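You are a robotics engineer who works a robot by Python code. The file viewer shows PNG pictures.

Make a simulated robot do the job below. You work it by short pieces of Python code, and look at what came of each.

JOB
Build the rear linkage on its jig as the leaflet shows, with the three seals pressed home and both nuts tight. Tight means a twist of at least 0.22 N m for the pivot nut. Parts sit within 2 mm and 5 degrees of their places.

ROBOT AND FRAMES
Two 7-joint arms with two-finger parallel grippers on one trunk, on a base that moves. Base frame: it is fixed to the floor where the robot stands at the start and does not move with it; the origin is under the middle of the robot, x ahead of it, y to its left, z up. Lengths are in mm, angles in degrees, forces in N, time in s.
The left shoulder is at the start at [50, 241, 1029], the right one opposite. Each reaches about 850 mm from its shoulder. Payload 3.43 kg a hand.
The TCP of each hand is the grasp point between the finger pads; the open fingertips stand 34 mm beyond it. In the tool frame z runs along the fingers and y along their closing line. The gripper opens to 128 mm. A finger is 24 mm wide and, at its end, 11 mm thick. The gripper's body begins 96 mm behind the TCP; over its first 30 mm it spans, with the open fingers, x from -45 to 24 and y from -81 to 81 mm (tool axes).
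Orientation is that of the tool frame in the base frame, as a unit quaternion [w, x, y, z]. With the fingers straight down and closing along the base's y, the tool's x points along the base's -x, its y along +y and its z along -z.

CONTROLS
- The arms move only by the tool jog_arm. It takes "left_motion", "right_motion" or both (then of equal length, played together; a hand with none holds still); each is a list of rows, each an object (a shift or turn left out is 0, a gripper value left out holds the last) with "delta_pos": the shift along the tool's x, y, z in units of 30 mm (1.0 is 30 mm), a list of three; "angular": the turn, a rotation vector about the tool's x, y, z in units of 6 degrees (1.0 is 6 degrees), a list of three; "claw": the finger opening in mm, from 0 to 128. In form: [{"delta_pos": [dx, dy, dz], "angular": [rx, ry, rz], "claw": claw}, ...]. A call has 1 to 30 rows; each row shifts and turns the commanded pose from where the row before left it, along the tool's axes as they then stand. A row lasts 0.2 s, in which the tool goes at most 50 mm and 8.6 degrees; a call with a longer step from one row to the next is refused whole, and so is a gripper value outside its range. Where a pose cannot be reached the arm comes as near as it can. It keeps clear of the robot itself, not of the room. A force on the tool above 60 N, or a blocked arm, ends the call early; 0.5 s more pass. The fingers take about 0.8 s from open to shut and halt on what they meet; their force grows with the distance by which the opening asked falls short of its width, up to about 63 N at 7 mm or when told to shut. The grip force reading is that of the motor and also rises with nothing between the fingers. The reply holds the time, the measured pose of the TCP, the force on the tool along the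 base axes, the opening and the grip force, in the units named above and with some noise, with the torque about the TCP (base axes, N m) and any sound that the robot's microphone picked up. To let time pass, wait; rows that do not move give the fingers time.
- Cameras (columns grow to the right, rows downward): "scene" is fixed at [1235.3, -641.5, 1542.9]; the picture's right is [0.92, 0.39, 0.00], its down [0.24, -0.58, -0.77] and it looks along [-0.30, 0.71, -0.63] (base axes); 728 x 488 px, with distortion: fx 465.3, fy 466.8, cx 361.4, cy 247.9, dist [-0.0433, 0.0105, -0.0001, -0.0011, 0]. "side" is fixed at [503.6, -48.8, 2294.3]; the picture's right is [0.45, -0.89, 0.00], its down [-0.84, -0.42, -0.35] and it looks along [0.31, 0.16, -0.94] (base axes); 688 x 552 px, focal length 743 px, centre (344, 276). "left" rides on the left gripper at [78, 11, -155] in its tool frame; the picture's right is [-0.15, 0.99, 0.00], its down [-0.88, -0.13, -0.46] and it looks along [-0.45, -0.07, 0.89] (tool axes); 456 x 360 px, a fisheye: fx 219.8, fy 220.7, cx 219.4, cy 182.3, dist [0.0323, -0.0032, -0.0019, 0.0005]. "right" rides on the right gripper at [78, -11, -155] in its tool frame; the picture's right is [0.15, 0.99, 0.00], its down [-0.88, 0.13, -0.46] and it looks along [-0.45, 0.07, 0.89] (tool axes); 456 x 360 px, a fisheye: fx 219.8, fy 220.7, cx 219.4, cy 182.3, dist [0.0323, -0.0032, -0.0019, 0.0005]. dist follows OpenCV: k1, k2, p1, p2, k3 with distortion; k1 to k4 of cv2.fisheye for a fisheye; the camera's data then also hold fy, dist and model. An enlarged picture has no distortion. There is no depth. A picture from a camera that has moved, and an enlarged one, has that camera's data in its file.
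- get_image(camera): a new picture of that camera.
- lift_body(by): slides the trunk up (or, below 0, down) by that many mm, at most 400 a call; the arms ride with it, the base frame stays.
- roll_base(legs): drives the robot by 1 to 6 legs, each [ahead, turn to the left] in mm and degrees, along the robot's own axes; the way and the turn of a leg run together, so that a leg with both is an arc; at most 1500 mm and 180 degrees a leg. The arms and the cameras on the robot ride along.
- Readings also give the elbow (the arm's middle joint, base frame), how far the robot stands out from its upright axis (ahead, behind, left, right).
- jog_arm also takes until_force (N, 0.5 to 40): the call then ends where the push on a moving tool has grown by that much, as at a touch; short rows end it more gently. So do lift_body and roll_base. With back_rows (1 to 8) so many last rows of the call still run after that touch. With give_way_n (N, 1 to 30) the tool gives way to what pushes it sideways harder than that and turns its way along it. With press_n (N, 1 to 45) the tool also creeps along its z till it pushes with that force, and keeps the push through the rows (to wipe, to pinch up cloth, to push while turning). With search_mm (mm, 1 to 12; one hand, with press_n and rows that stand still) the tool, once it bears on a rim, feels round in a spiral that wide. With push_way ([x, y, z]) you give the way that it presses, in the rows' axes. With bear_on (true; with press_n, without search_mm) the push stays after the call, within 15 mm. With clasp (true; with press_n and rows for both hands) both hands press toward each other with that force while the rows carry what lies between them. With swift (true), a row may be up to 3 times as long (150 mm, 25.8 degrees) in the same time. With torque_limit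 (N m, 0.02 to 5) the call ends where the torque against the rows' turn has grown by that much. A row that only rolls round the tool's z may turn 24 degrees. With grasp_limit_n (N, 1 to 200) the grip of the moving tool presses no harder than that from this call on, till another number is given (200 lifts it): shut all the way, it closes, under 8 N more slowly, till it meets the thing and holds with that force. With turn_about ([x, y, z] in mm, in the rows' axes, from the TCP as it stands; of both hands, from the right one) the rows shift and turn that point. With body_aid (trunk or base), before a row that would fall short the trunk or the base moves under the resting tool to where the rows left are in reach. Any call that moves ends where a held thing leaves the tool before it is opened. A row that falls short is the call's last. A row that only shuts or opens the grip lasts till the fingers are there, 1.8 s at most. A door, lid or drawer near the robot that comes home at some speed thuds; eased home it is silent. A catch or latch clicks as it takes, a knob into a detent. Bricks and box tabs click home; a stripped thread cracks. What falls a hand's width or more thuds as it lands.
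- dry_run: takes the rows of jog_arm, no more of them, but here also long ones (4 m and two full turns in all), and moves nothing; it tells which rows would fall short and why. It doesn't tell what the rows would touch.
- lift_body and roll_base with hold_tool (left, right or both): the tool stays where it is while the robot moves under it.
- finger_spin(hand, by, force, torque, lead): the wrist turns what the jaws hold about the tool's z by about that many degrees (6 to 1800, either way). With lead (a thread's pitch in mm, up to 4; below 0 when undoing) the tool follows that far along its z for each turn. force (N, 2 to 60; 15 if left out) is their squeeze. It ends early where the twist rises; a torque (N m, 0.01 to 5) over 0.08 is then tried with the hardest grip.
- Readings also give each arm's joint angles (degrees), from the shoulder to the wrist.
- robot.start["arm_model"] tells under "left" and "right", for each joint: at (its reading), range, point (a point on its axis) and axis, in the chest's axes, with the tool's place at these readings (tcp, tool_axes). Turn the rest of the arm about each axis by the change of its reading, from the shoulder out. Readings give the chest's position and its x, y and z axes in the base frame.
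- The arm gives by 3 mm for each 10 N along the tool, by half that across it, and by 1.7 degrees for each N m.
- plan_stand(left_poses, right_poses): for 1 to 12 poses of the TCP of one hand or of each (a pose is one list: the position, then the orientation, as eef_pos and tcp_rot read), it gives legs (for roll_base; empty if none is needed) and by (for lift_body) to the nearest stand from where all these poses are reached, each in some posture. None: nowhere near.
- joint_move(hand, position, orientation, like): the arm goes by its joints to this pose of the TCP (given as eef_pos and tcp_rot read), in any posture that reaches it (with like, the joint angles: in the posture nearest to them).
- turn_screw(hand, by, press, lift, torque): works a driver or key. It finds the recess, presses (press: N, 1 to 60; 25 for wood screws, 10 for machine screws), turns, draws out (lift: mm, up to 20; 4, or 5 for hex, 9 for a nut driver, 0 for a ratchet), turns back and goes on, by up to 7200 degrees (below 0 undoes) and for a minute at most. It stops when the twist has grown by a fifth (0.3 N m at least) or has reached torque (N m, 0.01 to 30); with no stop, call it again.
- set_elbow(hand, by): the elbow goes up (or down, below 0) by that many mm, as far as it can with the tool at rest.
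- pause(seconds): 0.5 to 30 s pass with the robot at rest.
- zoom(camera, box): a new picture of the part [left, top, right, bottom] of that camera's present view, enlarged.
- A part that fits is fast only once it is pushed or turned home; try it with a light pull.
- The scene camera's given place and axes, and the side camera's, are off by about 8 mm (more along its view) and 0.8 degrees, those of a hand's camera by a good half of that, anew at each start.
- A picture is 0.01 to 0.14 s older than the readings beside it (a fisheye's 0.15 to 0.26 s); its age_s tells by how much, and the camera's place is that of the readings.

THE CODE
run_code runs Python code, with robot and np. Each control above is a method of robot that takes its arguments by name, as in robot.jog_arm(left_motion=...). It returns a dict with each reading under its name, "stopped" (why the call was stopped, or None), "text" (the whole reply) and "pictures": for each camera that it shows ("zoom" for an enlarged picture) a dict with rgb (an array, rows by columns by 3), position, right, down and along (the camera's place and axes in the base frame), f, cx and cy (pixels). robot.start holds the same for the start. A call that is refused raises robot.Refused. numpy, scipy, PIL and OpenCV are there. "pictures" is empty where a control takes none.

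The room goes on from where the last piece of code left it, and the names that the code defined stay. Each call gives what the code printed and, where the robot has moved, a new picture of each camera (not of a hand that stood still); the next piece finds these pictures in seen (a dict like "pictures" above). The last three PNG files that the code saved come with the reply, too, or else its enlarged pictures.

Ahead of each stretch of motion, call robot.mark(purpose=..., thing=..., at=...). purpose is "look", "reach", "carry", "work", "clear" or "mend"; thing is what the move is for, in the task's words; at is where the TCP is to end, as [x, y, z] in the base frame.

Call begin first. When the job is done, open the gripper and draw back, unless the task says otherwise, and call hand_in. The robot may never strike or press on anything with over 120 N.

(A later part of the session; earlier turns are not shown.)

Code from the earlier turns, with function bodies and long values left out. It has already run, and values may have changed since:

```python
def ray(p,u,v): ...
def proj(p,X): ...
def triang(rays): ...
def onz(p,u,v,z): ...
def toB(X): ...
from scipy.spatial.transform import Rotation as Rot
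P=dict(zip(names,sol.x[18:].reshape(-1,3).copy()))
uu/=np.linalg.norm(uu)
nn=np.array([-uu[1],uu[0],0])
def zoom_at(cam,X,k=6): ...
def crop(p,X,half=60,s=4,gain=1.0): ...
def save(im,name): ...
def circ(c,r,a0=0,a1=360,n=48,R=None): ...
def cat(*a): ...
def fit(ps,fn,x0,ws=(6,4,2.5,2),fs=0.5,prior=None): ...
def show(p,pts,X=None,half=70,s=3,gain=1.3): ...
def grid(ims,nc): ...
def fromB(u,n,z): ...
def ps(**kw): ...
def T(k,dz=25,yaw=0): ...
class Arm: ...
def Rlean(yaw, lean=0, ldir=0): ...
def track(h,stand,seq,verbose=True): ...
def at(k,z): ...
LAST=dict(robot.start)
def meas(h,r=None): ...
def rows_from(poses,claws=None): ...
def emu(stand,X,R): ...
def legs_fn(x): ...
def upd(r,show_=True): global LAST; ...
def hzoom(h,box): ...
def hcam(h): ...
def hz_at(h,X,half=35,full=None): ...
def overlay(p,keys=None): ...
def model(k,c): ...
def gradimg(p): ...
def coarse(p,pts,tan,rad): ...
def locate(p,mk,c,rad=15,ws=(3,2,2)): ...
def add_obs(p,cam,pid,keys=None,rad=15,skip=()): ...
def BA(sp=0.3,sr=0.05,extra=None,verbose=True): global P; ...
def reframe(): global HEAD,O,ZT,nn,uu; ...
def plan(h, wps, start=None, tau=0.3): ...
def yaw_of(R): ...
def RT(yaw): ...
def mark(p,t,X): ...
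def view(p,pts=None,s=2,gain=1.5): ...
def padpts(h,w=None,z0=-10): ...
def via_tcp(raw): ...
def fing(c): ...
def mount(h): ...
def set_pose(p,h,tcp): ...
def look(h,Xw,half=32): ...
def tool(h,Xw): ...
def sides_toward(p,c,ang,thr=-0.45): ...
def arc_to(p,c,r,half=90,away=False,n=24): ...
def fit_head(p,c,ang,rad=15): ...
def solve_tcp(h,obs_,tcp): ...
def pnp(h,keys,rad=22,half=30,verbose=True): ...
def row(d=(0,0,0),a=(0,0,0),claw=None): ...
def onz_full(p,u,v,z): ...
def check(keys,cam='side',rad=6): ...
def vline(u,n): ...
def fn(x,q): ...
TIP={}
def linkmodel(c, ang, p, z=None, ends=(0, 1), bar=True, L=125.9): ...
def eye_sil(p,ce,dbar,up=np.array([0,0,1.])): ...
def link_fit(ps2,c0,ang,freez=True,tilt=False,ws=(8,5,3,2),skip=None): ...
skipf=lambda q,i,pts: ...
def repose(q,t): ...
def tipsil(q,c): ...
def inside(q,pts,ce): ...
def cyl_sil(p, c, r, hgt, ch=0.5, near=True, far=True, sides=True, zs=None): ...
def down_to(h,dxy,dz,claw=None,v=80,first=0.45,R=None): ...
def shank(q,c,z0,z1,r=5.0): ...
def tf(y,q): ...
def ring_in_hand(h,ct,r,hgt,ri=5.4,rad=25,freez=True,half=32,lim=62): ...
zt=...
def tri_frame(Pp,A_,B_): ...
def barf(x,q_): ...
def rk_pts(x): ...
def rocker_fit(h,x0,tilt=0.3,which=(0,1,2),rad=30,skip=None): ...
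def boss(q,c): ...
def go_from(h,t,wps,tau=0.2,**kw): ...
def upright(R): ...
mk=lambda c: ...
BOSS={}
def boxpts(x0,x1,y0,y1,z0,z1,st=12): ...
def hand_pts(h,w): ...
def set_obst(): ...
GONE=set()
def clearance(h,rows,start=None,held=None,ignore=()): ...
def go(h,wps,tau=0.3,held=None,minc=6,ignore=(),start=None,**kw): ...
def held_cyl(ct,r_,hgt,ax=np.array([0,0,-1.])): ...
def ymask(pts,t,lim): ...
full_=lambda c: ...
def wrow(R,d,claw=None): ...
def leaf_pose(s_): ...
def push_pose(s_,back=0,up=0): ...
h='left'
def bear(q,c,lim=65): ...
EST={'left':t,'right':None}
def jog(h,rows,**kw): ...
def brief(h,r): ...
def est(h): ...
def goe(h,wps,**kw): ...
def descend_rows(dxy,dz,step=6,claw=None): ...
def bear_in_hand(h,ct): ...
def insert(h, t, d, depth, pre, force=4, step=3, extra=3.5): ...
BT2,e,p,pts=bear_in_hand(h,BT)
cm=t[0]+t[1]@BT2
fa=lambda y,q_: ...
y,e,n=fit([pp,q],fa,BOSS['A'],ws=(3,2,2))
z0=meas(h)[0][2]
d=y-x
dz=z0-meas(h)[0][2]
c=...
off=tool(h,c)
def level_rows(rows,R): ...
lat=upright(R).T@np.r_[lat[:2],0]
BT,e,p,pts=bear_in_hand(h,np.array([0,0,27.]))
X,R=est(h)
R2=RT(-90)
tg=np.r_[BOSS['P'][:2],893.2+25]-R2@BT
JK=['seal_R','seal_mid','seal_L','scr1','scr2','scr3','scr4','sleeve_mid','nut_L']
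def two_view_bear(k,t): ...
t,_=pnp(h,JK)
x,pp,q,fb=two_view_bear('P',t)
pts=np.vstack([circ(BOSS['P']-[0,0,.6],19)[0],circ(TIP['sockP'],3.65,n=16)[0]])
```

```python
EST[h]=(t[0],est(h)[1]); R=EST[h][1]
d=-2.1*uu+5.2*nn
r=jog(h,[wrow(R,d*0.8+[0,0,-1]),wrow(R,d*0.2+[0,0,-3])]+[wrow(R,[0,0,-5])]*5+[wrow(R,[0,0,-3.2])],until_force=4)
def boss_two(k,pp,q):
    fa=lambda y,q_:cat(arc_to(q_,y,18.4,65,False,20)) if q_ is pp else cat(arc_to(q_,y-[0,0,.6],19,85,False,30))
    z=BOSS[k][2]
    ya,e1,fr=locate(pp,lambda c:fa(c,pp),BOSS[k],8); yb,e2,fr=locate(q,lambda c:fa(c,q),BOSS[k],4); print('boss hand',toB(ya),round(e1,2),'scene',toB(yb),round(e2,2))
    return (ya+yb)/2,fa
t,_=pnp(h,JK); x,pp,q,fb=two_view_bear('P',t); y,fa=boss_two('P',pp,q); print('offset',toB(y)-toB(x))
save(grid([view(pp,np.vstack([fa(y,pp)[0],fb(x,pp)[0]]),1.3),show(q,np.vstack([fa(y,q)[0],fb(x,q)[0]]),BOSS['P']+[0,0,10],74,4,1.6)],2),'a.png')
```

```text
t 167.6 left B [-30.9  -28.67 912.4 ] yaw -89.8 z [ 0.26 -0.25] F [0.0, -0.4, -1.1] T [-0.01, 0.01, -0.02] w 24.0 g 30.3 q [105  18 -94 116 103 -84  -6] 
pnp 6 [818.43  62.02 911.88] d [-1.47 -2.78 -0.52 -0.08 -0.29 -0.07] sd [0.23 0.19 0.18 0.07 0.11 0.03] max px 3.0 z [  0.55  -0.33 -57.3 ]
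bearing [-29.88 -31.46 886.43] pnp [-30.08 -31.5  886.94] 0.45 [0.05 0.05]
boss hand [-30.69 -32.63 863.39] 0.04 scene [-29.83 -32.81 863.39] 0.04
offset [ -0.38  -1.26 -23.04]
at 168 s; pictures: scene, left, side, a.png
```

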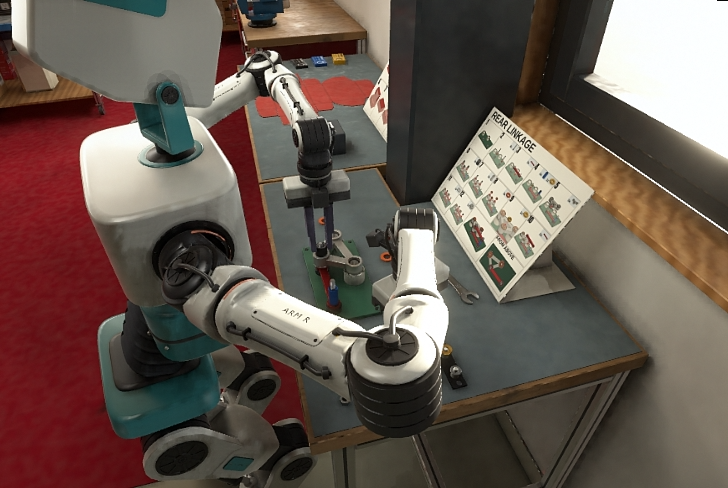

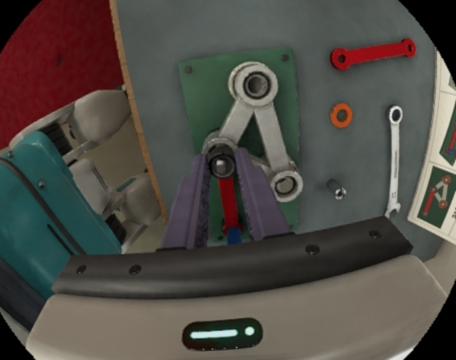

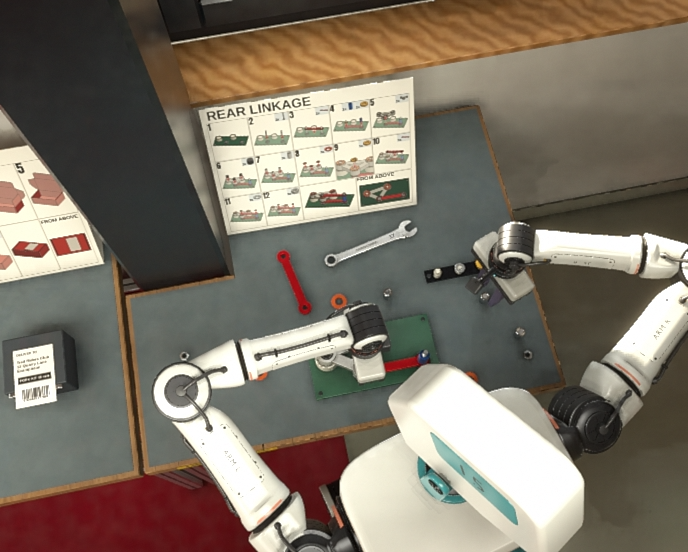

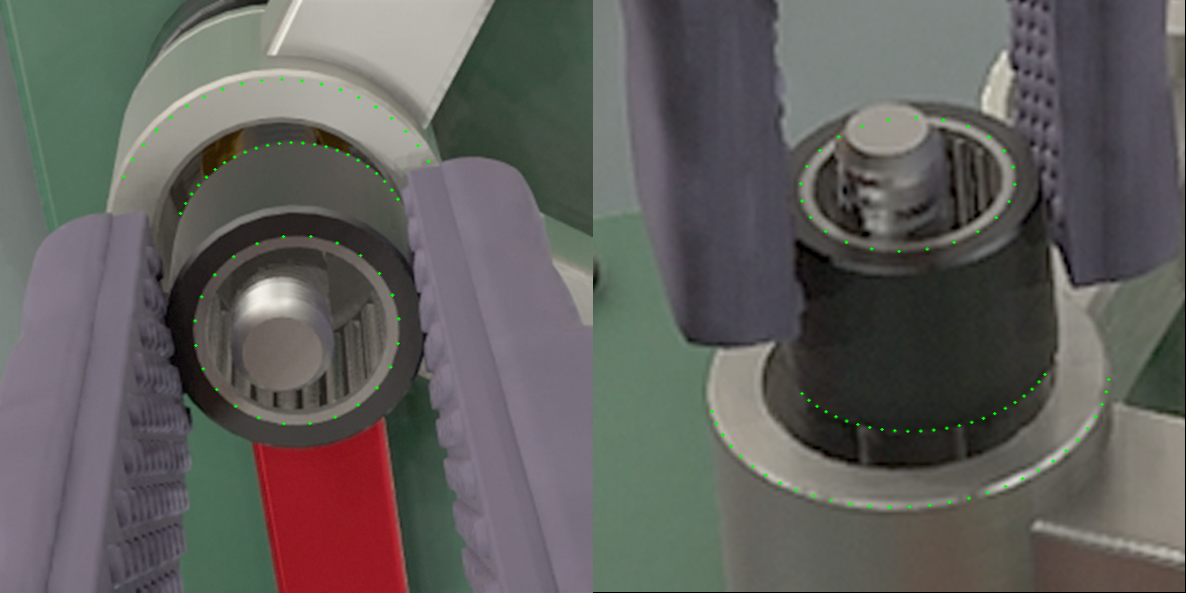

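```python
dz,r=insert(h,(t[0],est(h)[1]),y-x,14.7,1.8,force=5,step=2.5)
if dz>11:
    X,R=est(h); mark('clear','needle bearing',X+[0,0,45])
    jog(h,[row(claw=34)])
p=look(h,BOSS['P'],32); q=zoom_at('scene',BOSS['P'])
save(grid([view(p,None,1),crop(q,BOSS['P'],57,4,1.6)[0]],2),'a.png')
```

```text
t 170.1 left B [-31.35 -30.36 896.5 ] yaw -89.8 z [ 0.21 -0.36] F [-0.2, 0.5, 0.6] T [0.04, 0.05, 0.01] w 24.0 g 30.4 q [103  18 -96 117 101 -83  -5] STOP
  > stopped in row 9 (
went down 15.9 of 14.7
t 170.8 left B [-31.18 -29.35 897.6 ] yaw -90.4 z [ 0.26 -0.25] F [-0.1, -0.4, -1.2] T [0.02, 0.02, -0.02] w 34.1 g 0.2 q [103  18 -96 117 101 -83  -6]
at 171 s; pictures: scene, left, side, a.png
```

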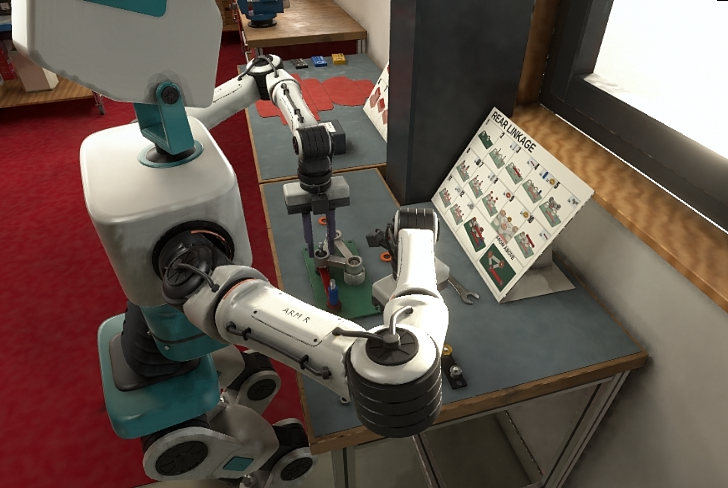

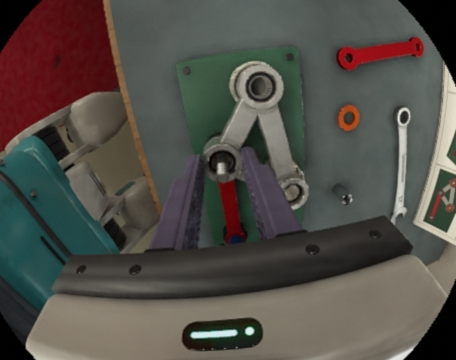

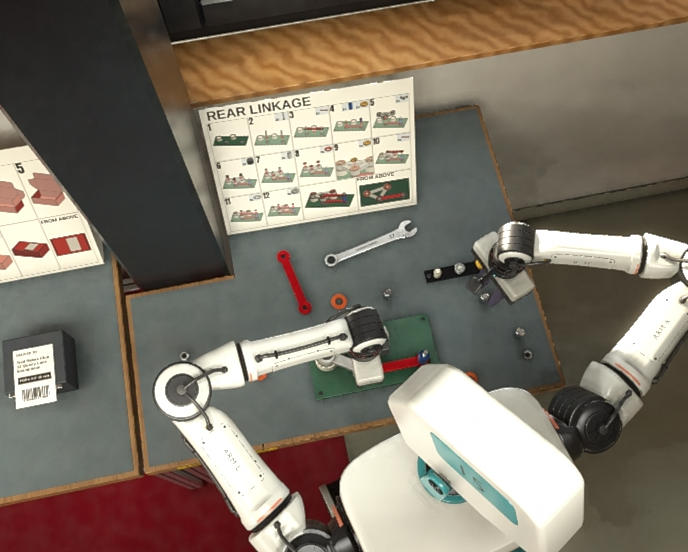

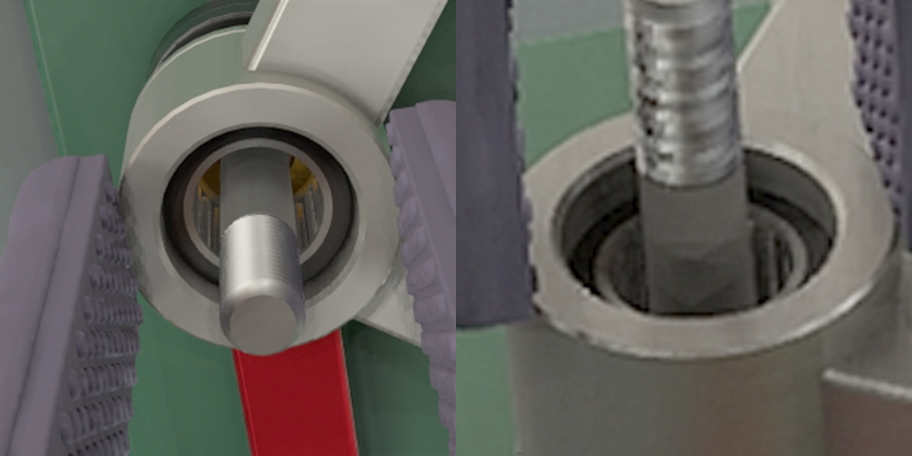

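```python
X,R=est(h); mark('reach','steel sleeve',at('sleeve_mid',855))
r=goe(h,[dict(X=X+[0,0,48],v=140),dict(X=at('sleeve_mid',915),R=RT(-80),claw=30,v=220),dict(X=at('sleeve_mid',876),v=110)],ignore=('bossP',))
def sleeve(q,c,near=True): return cat(cyl_sil(q,c,8.0,30,ch=0.7,near=near,zs=(2,22)),arc_to(q,c-[0,0,0.7],5.35,80,False,16))
t,_=pnp(h,JK+['gold2','wash1'])
p=repose(look(h,P['sleeve_mid']-[0,0,10],30),t); c,e,fr=locate(p,lambda c:sleeve(p,c),P['sleeve_mid'],30); off=(c-t[0])@t[1]; print(c-P['sleeve_mid'],e,fr,off)
ims=[view(p,sleeve(p,c)[0],1.3)]
# rocker as it now sits
for k in 'ABP':
    q=zoom_at('side',BOSS[k]); ims.append(show(q,circ(BOSS[k]-[0,0,.6],19)[0],BOSS[k],74,4,1.2))
save(grid(ims,4),'a.png')
```

```text
clear {'sleeve_mid': (13.9, 11), 'boltP': (6.1, 4), 'bossA': (34.1, 0), 'bossB': (26.1, 7)}
t 173.5 left B [ 58.31 124.97 874.9 ] yaw -80.1 z [-0.04 -0.11] F [-0.1, 0.5, 0.0] T [-0.01, -0.01, 0.0] w 30.0 g 0.0 q [ 96  -8 -97  66  99 -85 -19] 
pnp 5 [995.76  89.21 874.28] d [ 0.06 -1.29 -0.62 -0.05 -0.13  0.12] sd [0.1  0.11 0.34 0.06 0.09 0.02] max px 3.3 z [  0.09  -0.16 -57.3 ]
[ 0.   -0.11  0.  ] 1.2419783421257917 0.875 [ 1.57 -1.68 44.28]
at 173 s; pictures: scene, left, side
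```

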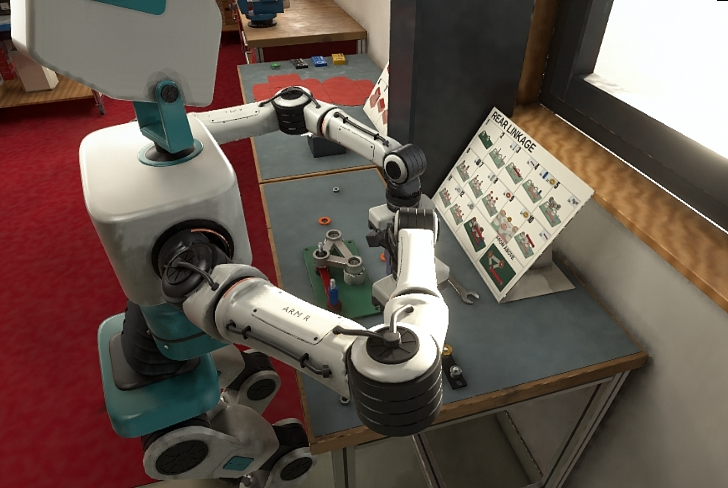

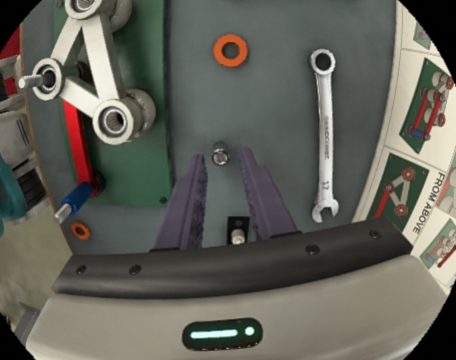

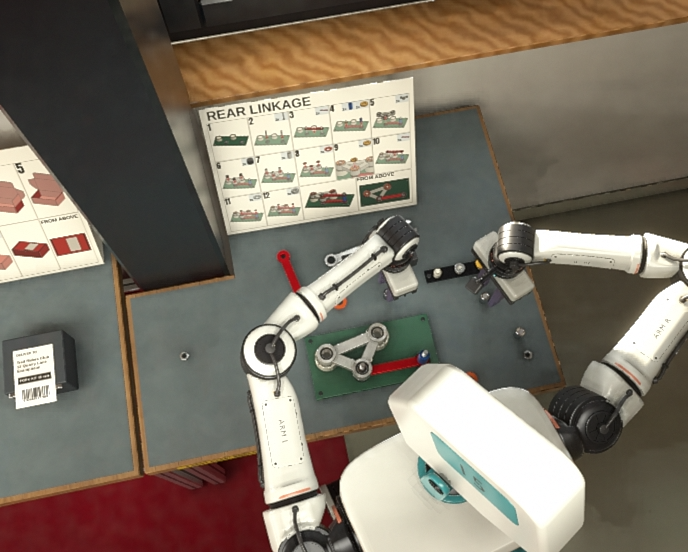

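```python
def measure_bosses(keys='ABP',scene=True):
    ims=[]
    for k in keys:
        qq=[zoom_at('side',BOSS[k])]+([zoom_at('scene',BOSS[k])] if scene else [])
        f_=lambda x,q:cat(arc_to(q,x-[0,0,0.9],13.2,70,False,24),arc_to(q,x-[0,0,0.6],19,85,True,30))
        x,e,n=fit(qq,f_,BOSS[k],ws=(4,3,2,2),prior=lambda y:[(y[2]-BOSS[k][2])/(2 if scene else 0.01)]); print(k,toB(x),'was',toB(BOSS[k]),round(e,2)); BOSS[k]=x
        ims+=[show(q,f_(x,q)[0],x,70,2,1.3) for q in qq]
    return ims
ims=measure_bosses()
save(grid(ims,6),'b.png'); save(view(p,sleeve(p,c)[0],1.3),'a.png'); print(toB(TIP['sockP']))
```

```text
A [-93.57  10.56 863.51] was [-93.51   9.52 863.39] 0.25
B [ 15.02  32.65 863.47] was [ 15.09  31.66 863.39] 0.25
P [-30.24 -32.88 863.43] was [-29.88 -34.04 863.39] 0.26
[-30.44 -33.13 893.2 ]
at 173 s; pictures: b.png, a.png
```

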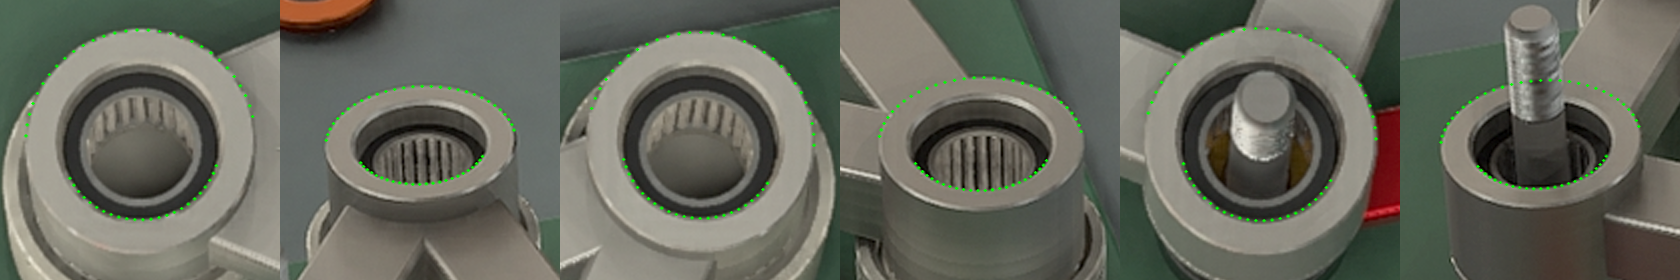

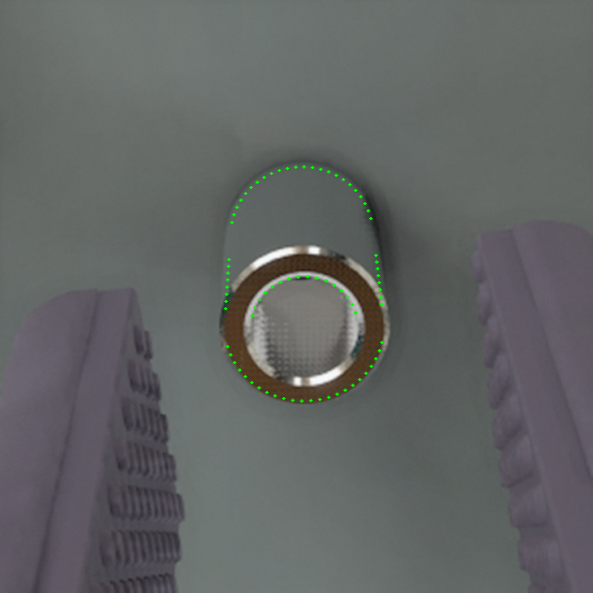

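```python
fs=lambda x,q:cat(cyl_sil(q,np.r_[x[:2],c[2]],x[2],x[3],ch=0.6,zs=(2,22)),circ(np.r_[x[:2],c[2]],x[4],n=30),circ(np.r_[x[:2],c[2]],x[5],n=30))
x,e,n=fit(p,fs,np.r_[c[:2],8.5,30.5,6.05,7.9],ws=(4,3,2)); print(x,e); SL=x[2:].copy(); c=np.r_[x[:2],c[2]]; off=(c-t[0])@t[1]
def sleeve(q,c,lim=80): return cat(arc_to(q,c-[0,0,0.6],SL[0],lim,True,20),arc_to(q,c-[0,0,SL[1]-0.6],SL[0],lim,False,20),circ(c,SL[2],n=24),circ(c,SL[3],n=24))
def sleeve_in_hand(h,ct):
    X,R=meas(h); c0=X+R@ct; p=look(h,c0-[0,0,12],30); c,e,fr=locate(p,lambda c:sleeve(p,c,55),c0,20)
    fn=lambda x,q:sleeve(q,x,55)
    x,e,n=fit(p,fn,c,ws=(3,2,2),prior=lambda y:[(y[2]-c0[2])/1.0]); return tool(h,x),e,p,fn(x,p)[0]
EST[h]=t
r=jog(h,descend_rows(off[:2],off[2]-25,claw=26)+[row(claw=0)],grasp_limit_n=30)
ST,e,p,pts=sleeve_in_hand(h,np.array([0,0,25.])); print(ST,e); save(view(p,pts,1),'b.png')
assert 14<LAST[h+'_width']<18
GONE.add('sleeve_mid'); set_obst()
X,R=est(h); R2=RT(-90); tg=TIP['sockP']+[0,0,SL[1]+7]-R2@ST
mark('carry','steel sleeve',np.r_[tg[:2],897.5])
r=goe(h,[dict(X=X+[0,0,70]-10*nn,v=170),dict(X=tg+[0,0,18]+25*nn+12*uu,R=R2,v=200),dict(X=tg+[0,0,14],v=120),dict(X=tg,v=70)],held=held_cyl(ST,8.5,30.5),minc=5)
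JK=['seal_R','seal_mid','seal_L','scr1','scr2','scr3','scr4','nut_L']
def two_view_sleeve(h,t,q,ST):
    ST2,e,p,pts=sleeve_in_hand(h,ST); pp=repose(p,t); cm=t[0]+t[1]@ST2
    fb=lambda x,q_:sleeve(q_,x,55) if q_ is pp else cyl_sil(q_,x,SL[0],SL[1],ch=0.6,far=False,zs=(19,SL[1]))
    c2,e,fr=locate(q,lambda c:fb(c,q),cm,5); c3,er=triang([ray(pp,*proj(pp,cm)),ray(q,*proj(q,c2))])
    x,e,n=fit([pp,q],fb,c3,ws=(3,2,2)); print('sleeve',toB(x),'pnp',toB(cm),round(e,2),np.round(er,2))
    return x,pp,fb
t,_=pnp(h,JK); q=zoom_at('scene',TIP['sockP']); x,pp,fb=two_view_sleeve(h,t,q,ST)
tf=lambda y,q_:shank(q_,np.r_[y,zt],12,27) if q_ is pp else shank(q_,np.r_[y,zt],4,22)
y,e,n=fit([pp,q],tf,TIP['sockP'][:2],ws=(4,3,2)); y=np.r_[y,zt]; print('bolt',toB(y),e,'offset',toB(y)-toB(x))
save(grid([view(pp,np.vstack([tf(y[:2],pp)[0],fb(x,pp)[0]]),1.3),show(q,np.vstack([tf(y[:2],q)[0],fb(x,q)[0]]),TIP['sockP']+[0,0,5],74,4,1.6)],2),'a.png')
```

```text
[993.54  88.87   8.2   30.52   6.08   7.98] 0.09767847641055741
t 176.0 left B [ 56.13 122.87 856.5 ] yaw -80.1 z [0. 0.] F [-0.8, 0.0, -0.5] T [0.01, -0.01, -0.02] w 15.6 g 30.8 q [  96   -8 -100   68  100  -83  -19] 
[-1.36  0.08 23.42] 0.2485691725258608
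clear {'bench': (2.1, 0), 'boltP': (7.0, 12), 'bossB': (27.9, 6)}
t 178.8 left B [-31.05 -34.81 955.  ] yaw -89.6 z [-0.15 -0.05] F [-0.3, 0.1, -1.1] T [-0.03, 0.01, -0.01] w 15.6 g 30.7 q [108  18 -89 115 108 -89  -6] 
pnp 5 [813.99  59.89 954.51] d [-1.01 -1.21 -0.49  0.13 -0.15  0.01] sd [0.28 0.21 0.22 0.07 0.1  0.02] max px 0.4 z [ -0.01   0.07 -57.3 ]
sleeve [-30.37 -36.18 933.78] pnp [-31.02 -36.11 935.18] 0.52 [0.21 0.21]
bolt [-30.37 -32.91 893.2 ] 0.007571229262283568 offset [ -0.     3.28 -40.58]
at 179 s; pictures: scene, left, side, b.png, a.png
```

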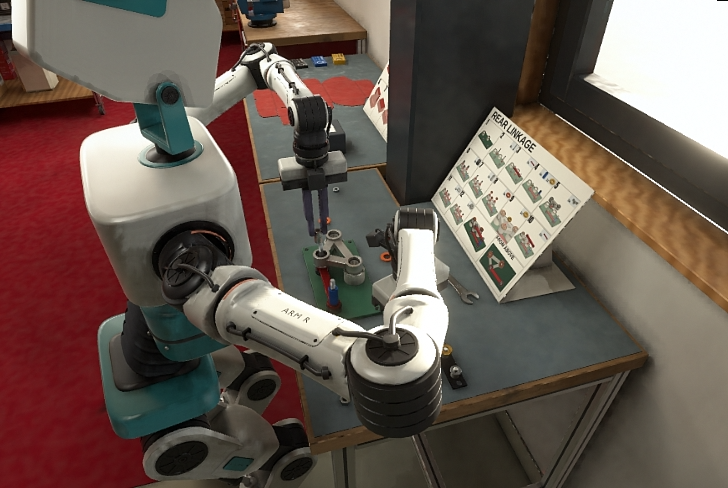

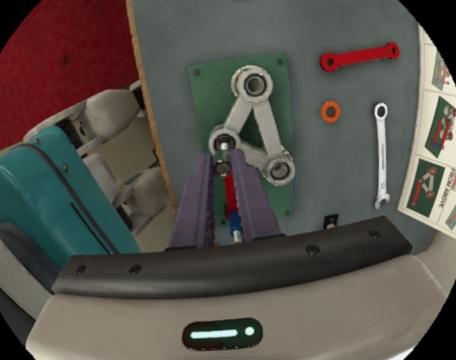

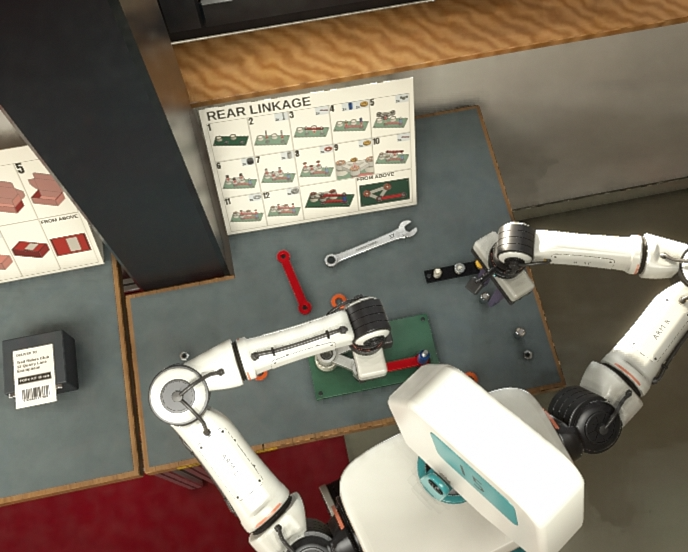

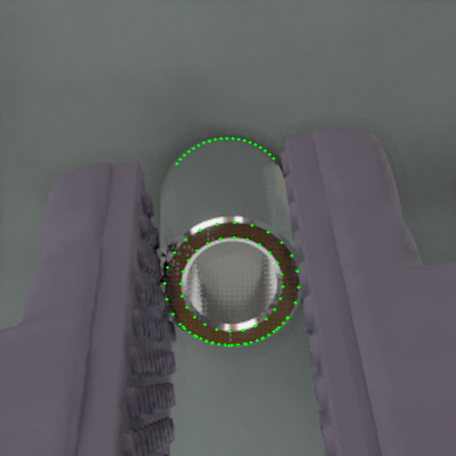

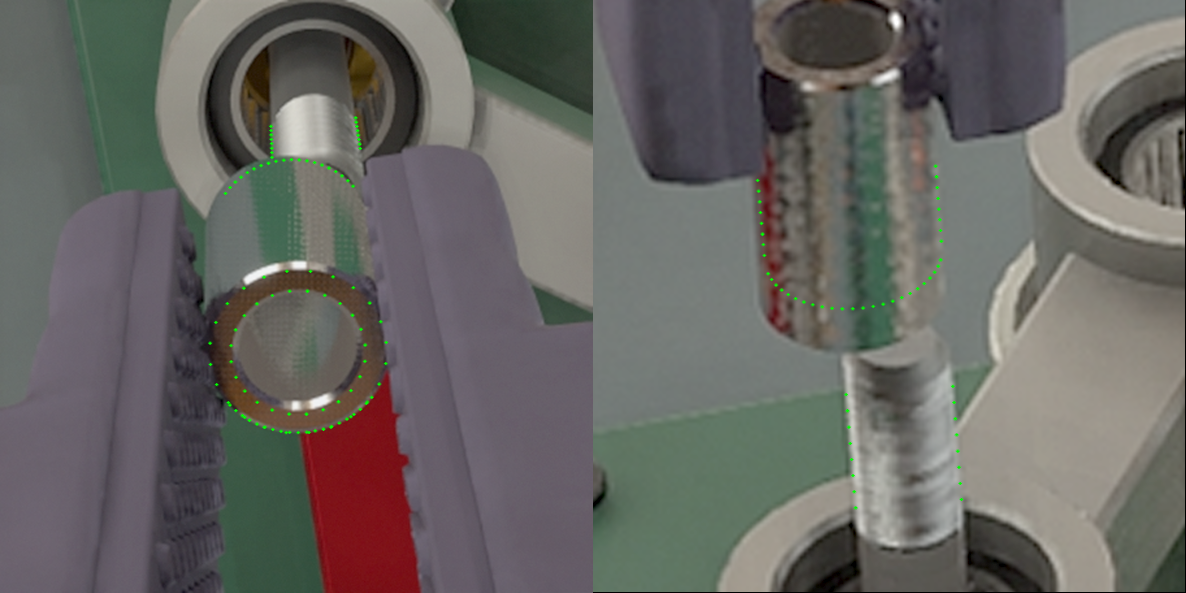

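```python
q=zoom_at('scene',TIP['sockP']+[0,0,12])
def fb(x,q_,hh=None):
    hh=hh or SL[1]
    if q_ is pp: return cat(arc_to(q_,x-[0,0,hh-0.6],8.45,55,False,20),circ(x,SL[2],n=24),circ(x,SL[3],n=24))
    return cat(arc_to(q_,x-[0,0,hh-0.6],8.45,80,False,24),arc_to(q_,x-[0,0,0.7],5.35,75,False,14),arc_to(q_,x-[0,0,0.6],8.45,50,True,12))
x0=onz(pp,*proj(pp,x),x[2]-4)
xx,e,n=fit([pp,q],lambda v,q_:fb(v[:3],q_,v[3]),np.r_[x0,30.5],ws=(5,3,2,2)); x=xx[:3]; print(toB(x),xx[3],e,'in tool',(x-t[0])@t[1],'offset',toB(y)-toB(x))
save(grid([view(pp,fb(x,pp,xx[3])[0],1.3),show(q,fb(x,q,xx[3])[0],TIP['sockP']+[0,0,18],74,4,1.6)],2),'a.png')
```

```text
[-28.81 -36.37 929.52] 29.84131419286438 0.2786860611839581 in tool [-1.95 -0.04 24.99] offset [ -1.56   3.46 -36.33]
at 179 s; pictures: a.png
```

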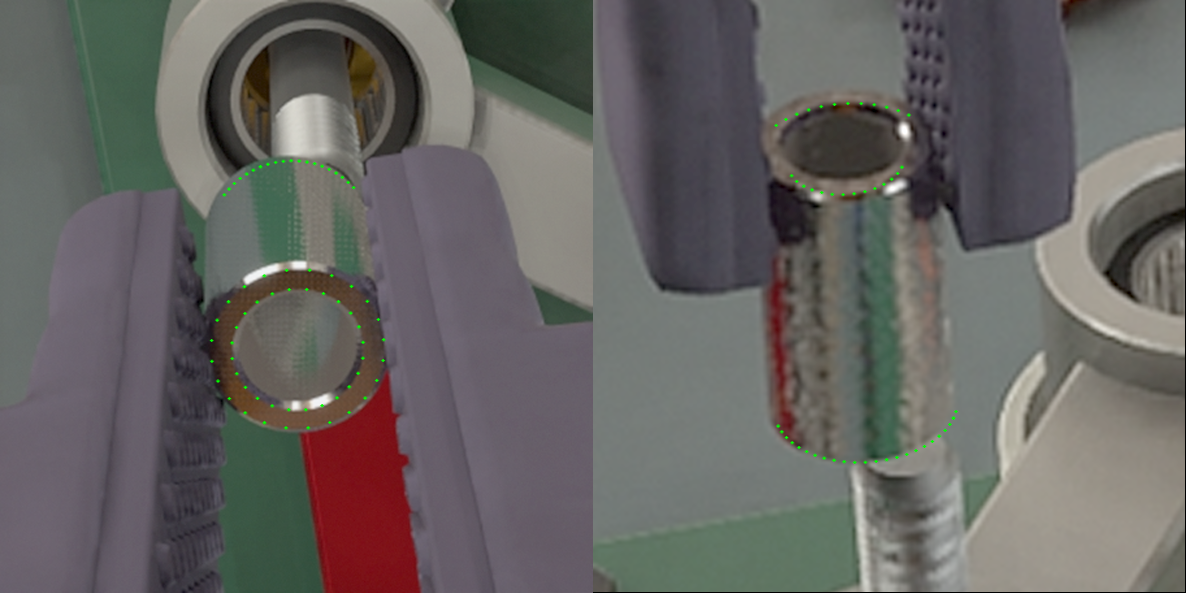

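```python
dz,r=insert(h,t,y-x,t[0][2]-897.4,3.5,force=5,step=3)
X,R=meas(h); p=look(h,X+R@[0,0,30],32); q=zoom_at('scene',BOSS['P'])
save(grid([view(p,None,1),crop(q,BOSS['P']+[0,0,8],57,4,1.6)[0]],2),'a.png')
```

```text
t 181.9 left B [-34.3  -30.06 914.8 ] yaw -89.6 z [-0.15 -0.05] F [0.2, 0.0, -1.2] T [-0.03, -0.01, -0.01] w 15.6 g 30.6 q [104  18 -93 116 102 -86  -6] STOP
  > stopped in row 13 
went down 40.2 of 57.1
at 182 s; pictures: scene, left, side, a.png
```

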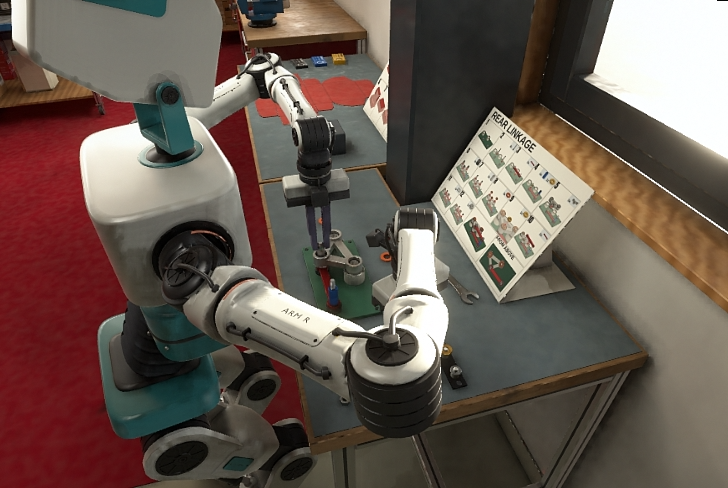

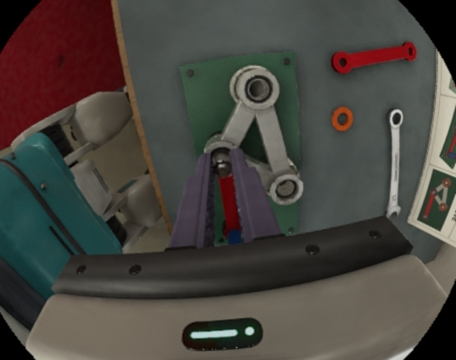

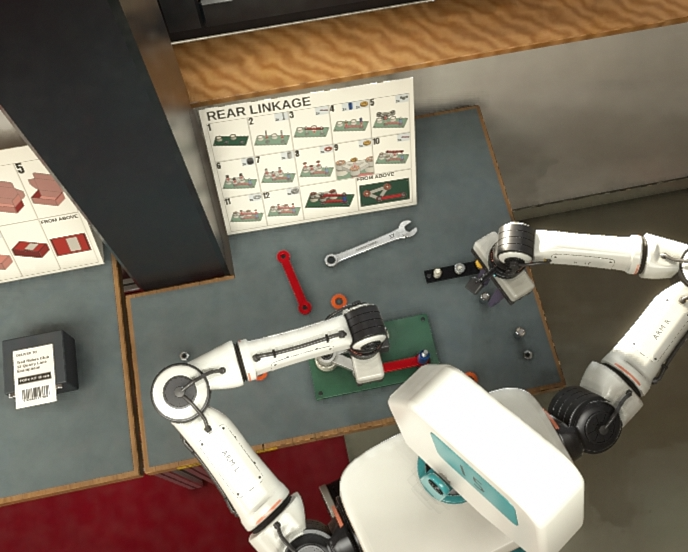

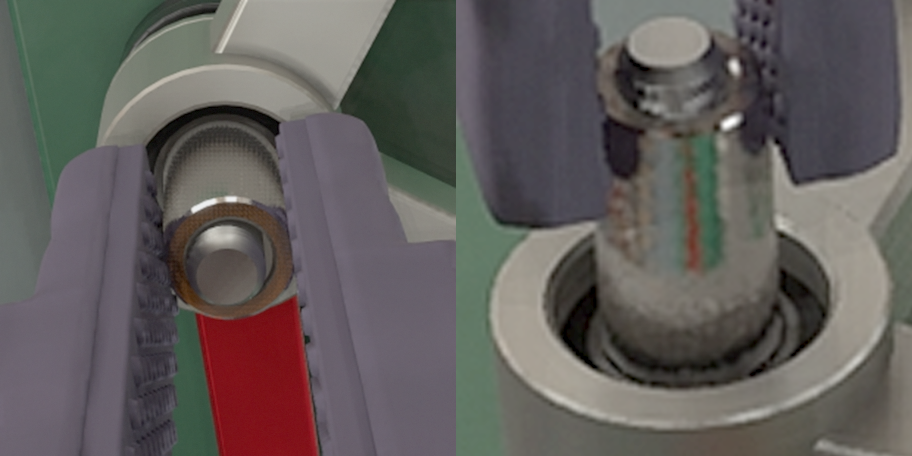

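```python
t,_=pnp(h,JK); pp=repose(p,t)
zb=859.2
fr_=lambda y,q_:arc_to(q_,np.r_[y,zb],10.04,55,False,24)
yb,e,n=fit([pp],fr_,BOSS['P'][:2],ws=(4,3,2)); print('bearing (hand)',toB(np.r_[yb,zb]),e)
fs_=lambda y,q_:cat(arc_to(q_,np.r_[y,zb+0.6],8.45,55,False,20),cyl_sil(q_,np.r_[y,zb+30],8.45,30,near=False,far=False,zs=(16,28)))
ys,e,n=fit([q],fs_,BOSS['P'][:2],ws=(4,3,2)); print('sleeve (scene)',toB(np.r_[ys,zb]),e)
yh,e,n=fit([pp],lambda y,q_:arc_to(q_,np.r_[y,zb+0.6],8.45,55,False,20),(t[0]+t[1]@[-1.95,0,55])[:2],ws=(3,2)); print('sleeve (hand)',toB(np.r_[yh,zb]),e,'by pose',toB(t[0]+t[1]@[-1.95,0,54.8]),toB(BOSS['P']))
save(grid([show(pp,np.vstack([fr_(yb,pp)[0],arc_to(pp,np.r_[yh,zb+.6],8.45,55)[0]]),np.r_[yb,zb],100,3,1.8),show(q,fs_(ys,q)[0],np.r_[yb,zb],43,7,1.8)],2),'a.png')
```

```text
pnp 5 [816.02  63.94 912.22] d [-0.68 -2.66 -2.58  0.07 -0.17 -0.06] sd [0.17 0.13 0.17 0.06 0.09 0.02] max px 0.9 z [  0.02   0.02 -57.3 ]
bearing (hand) [-30.22 -33.54 859.2 ] 0.27371284601013074
sleeve (scene) [-28.54 -33.11 859.2 ] 0.2703809401429632
sleeve (hand) [-30.89 -32.42 859.2 ] 0.5285734229130234 by pose [-30.7  -32.22 857.42] [-30.24 -32.88 863.43]
at 182 s; pictures: a.png
```

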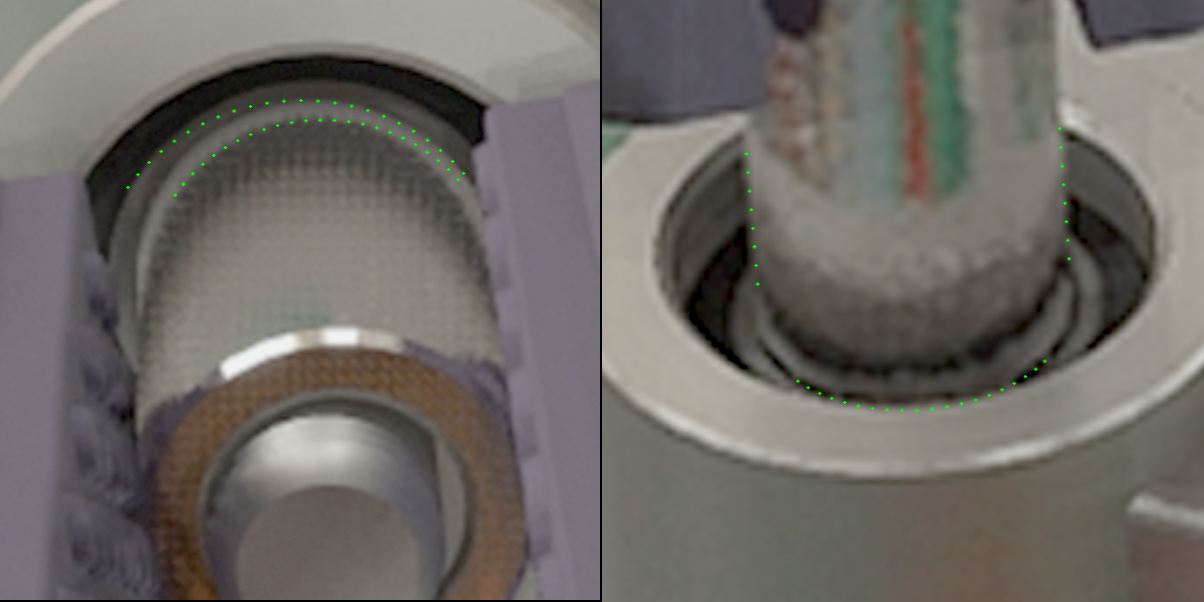

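```python
R=t[1]; EST[h]=t; z0=meas(h)[0][2]
r=jog(h,[wrow(R,0.75*uu-0.6*nn+[0,0,0.4]),wrow(R,[0,0,-1.5]),wrow(R,[0,0,-2.5]),wrow(R,[0,0,-3]),wrow(R,[0,0,-3])]+[wrow(R,[0,0,-2.4])]*4,until_force=7)
dz=z0-meas(h)[0][2]; print(dz)
if dz>11:
    X,R=est(h); mark('clear','steel sleeve',X+[0,0,45])
    jog(h,[row(claw=28)])
p=look(h,BOSS['P'],32); q=zoom_at('scene',BOSS['P'])
save(grid([view(p,None,1),crop(q,BOSS['P']+[0,0,5],57,4,1.6)[0]],2),'a.png')
```

```text
t 183.9 left B [-32.98 -29.84 897.  ] yaw -89.6 z [ 0.05 -0.15] F [0.3, -2.1, 4.2] T [-0.03, -0.09, 0.03] w 15.6 g 30.4 q [102  18 -95 117 100 -84  -5] 
17.799999999999955
t 185.1 left B [-32.98 -29.84 897.1 ] yaw -89.6 z [-0.15 -0.05] F [-0.3, 0.8, 0.6] T [0.01, 0.02, -0.02] w 27.8 g 0.1 q [102  18 -94 117 100 -84  -5]
at 185 s; pictures: scene, left, side, a.png
```

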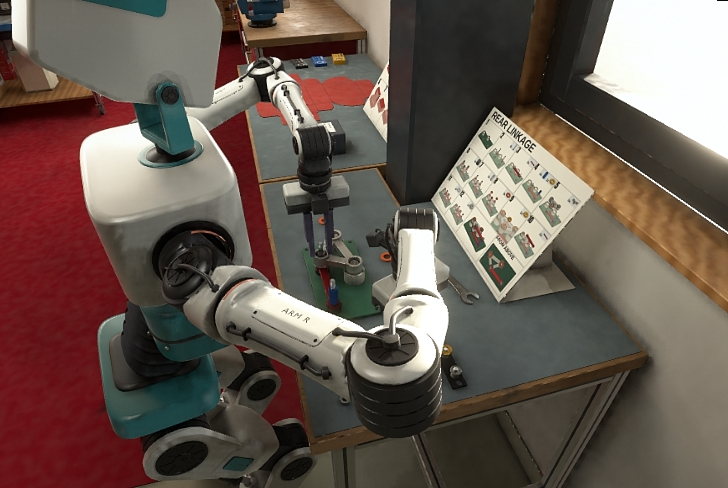

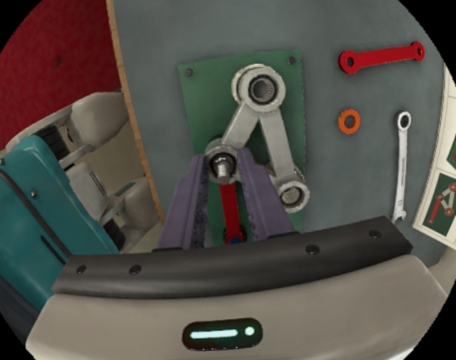

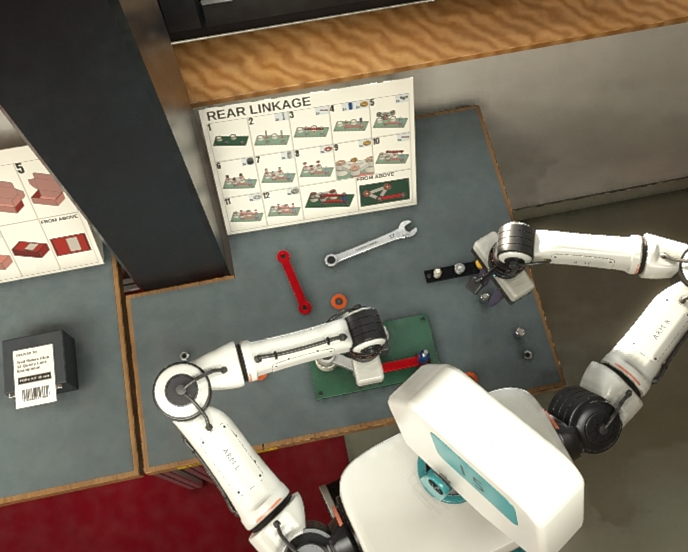

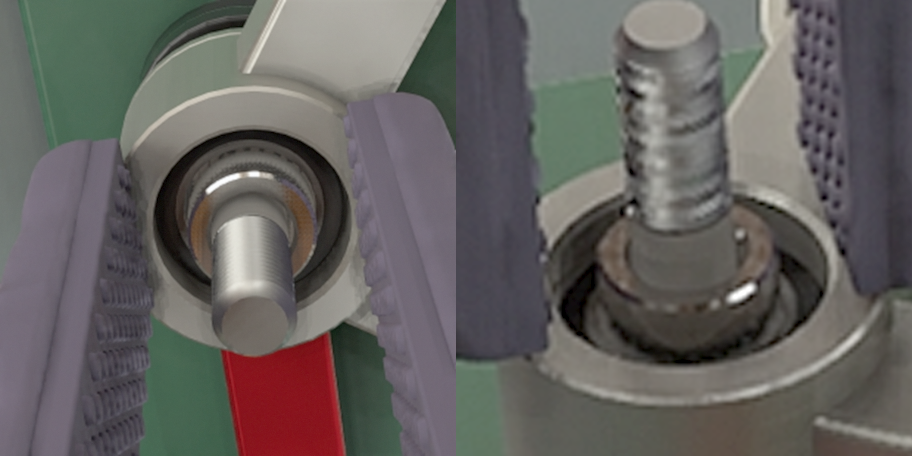

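```python
X,R=est(h); Xw=fromB(-290,14,890); mark('clear','steel sleeve',Xw)
r=goe(h,[dict(X=X+[0,0,58],v=150),dict(X=Xw+[0,0,35],R=RT(-8),claw=46,v=220),dict(X=Xw,R=RT(0),v=120)],ignore=('bossP',))
h='right'; SL[0]=8.45; SL[1]=30.6
def sleeve(q,c,lim=80): return cat(circ(c,SL[2],n=30),circ(c,SL[3],n=30))
def sleeve_at(h,c0,rad=30):
    p=look(h,c0-[0,0,10],30); c,e,fr=locate(p,lambda c:sleeve(p,c),c0,rad); return c,e,p
t,_=pnp(h,['seal_R','gold2','wash1','nut_R','scr2','scr4','seal_mid'])
c,e,p=sleeve_at(h,P['sleeve_R1']); p=repose(p,t); c,e,fr=locate(p,lambda c:sleeve(p,c),P['sleeve_R1'],10); off=(c-t[0])@t[1]; print(c-P['sleeve_R1'],e,off)
save(view(p,sleeve(p,c)[0],1),'a.png')
```

```text
clear {'boltP': (7.8, 3), 'bossA': (33.3, 1), 'bossB': (34.1, 1)}
t 189.0 left B [-292.24   17.09  891.4 ] yaw -0.3 z [-0.04  0.11] F [-0.5, 0.4, 0.1] T [0.01, 0.02, -0.02] w 45.8 g 0.0 q [ 105   56 -103  111   97  -87   40] 
pnp 5 [1078.3   -99.39  876.93] d [ 1.   -3.39 -1.57 -0.22 -0.05  0.05] sd [0.17 0.12 0.23 0.04 0.11 0.03] max px 0.7 z [  0.31  -0.18 -57.3 ]
[ 0.59 -0.96  0.  ] 0.25549363391408186 [ 1.64  1.64 47.11]
at 189 s; pictures: scene, left, side, a.png
```

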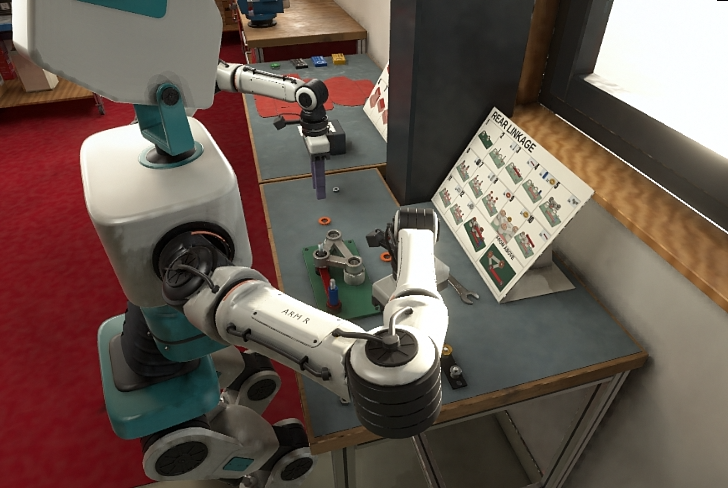

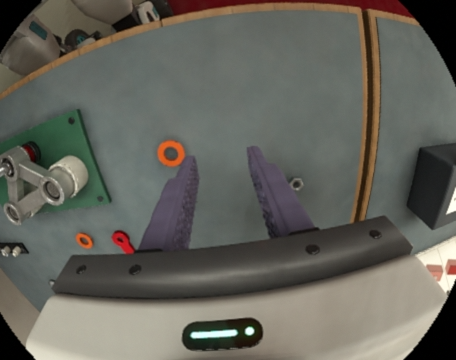

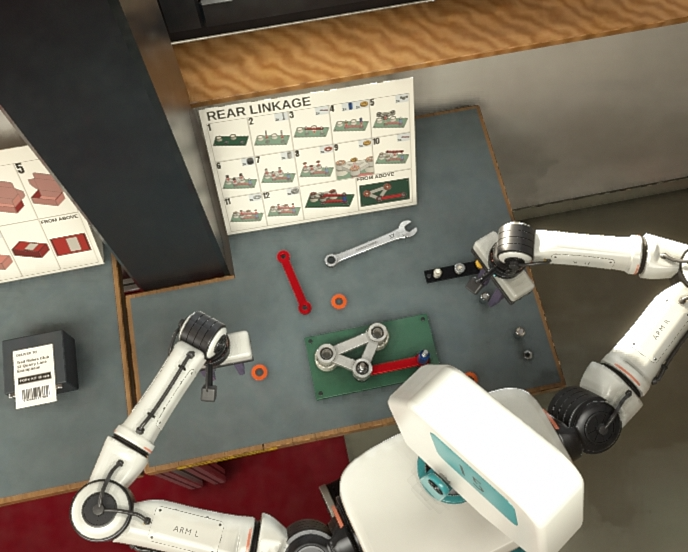

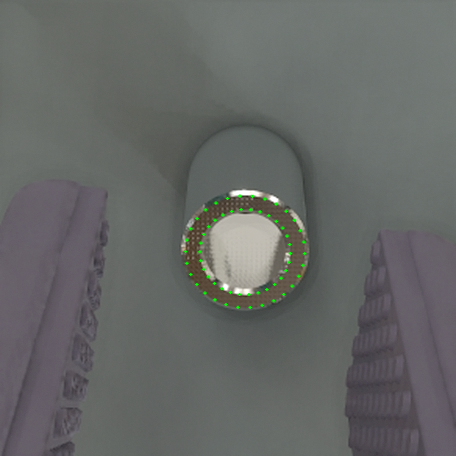

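```python
EST[h]=t; mark('reach','steel sleeve',at('sleeve_R1',855))
r=jog(h,descend_rows(off[:2],off[2]-25,claw=26)+[row(claw=0)],grasp_limit_n=30)
def sleeve_in_hand(h,ct):
    X,R=meas(h); c,e,p=sleeve_at(h,X+R@ct,20); return tool(h,c),e,p,sleeve(p,c)[0]
ST,e,p,pts=sleeve_in_hand(h,np.array([0,0,25.])); print(ST,e)
assert 14<LAST[h+'_width']<18
GONE.add('sleeve_R1'); set_obst()
X,R=est(h); R2=RT(-15); tg=BOSS['A']+[0,0,SL[1]+4]-R2@ST
mark('carry','steel sleeve',np.r_[tg[:2],897.5])
r=goe(h,[dict(X=X+[0,0,70],v=170),dict(X=tg+[0,0,30]+35*nn+25*uu,R=R2,v=220),dict(X=tg+[0,0,20],v=150),dict(X=tg,v=70)],held=held_cyl(ST,8.5,30.5),minc=3.5)
def left_view(Xw,half=22,keys=('seal_L','seal_mid','scr1','scr3','nut_L')):
    global TLV
    if TLV is None: TLV,_=pnp('left',list(keys))
    return repose(look('left',Xw,half),TLV)
TLV=None
def sleeve_align(k,ST,keys=None):
    t,_=pnp(h,keys or JK); ST2,e,p,pts=sleeve_in_hand(h,ST); pp=repose(p,t); cm=t[0]+t[1]@ST2; print('top in tool',ST2,round(e,2))
    ql=left_view(BOSS[k]+[0,0,8])
    return t,pp,ql,cm
t,pp,ql,cm=sleeve_align('A',ST)
pts=np.vstack([circ(BOSS['A']-[0,0,.6],19)[0],circ(cm-[0,0,SL[1]-.6],8.45)[0],circ(BOSS['A']-[0,0,4.3],10.04)[0]])
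print(toB(BOSS['A'])-toB(cm))
save(grid([view(pp,pts,1.5),view(ql,pts,1.5)],2),'a.png')
```

```text
t 191.4 right B [252.6   72.95 857.1 ] yaw -70.0 z [ 0.33 -0.09] F [-0.4, 0.0, -0.3] T [-0.04, 0.02, 0.03] w 15.8 g 30.9 q [ 115   67 -120  127  -86   80  -40] 
[-0.67  0.02 25.  ] 0.473160774546445
clear {'bench': (0.5, 0), 'bossA': (4.1, 16), 'bossB': (25.5, 9)}
t 194.9 right B [-96.24  10.45 923.7 ] yaw -15.1 z [-0.16  0.2 ] F [-0.1, 0.1, 0.0] T [0.0, -0.02, 0.03] w 15.7 g 30.8 q [ 111    1 -100   92  -69   80  -65] 
pnp 5 [810.83 139.31 924.38] d [ 0.93 -0.99  0.68 -0.06  0.01  0.14] sd [0.21 0.17 0.16 0.06 0.09 0.02] max px 0.6 z [ -0.17   0.14 -57.3 ]
top in tool [-0.67 -0.02 25.  ] 0.57
pnp 4 [691.69 296.93 889.32] d [-1.61 -0.87 -2.08  0.43  0.08  0.02] sd [0.11 0.48 0.14 0.16 0.06 0.06] max px 0.5 z [ -0.11   0.54 -57.3 ]
[  1.22  -0.62 -35.87]
at 195 s; pictures: scene, right, side, a.png
```

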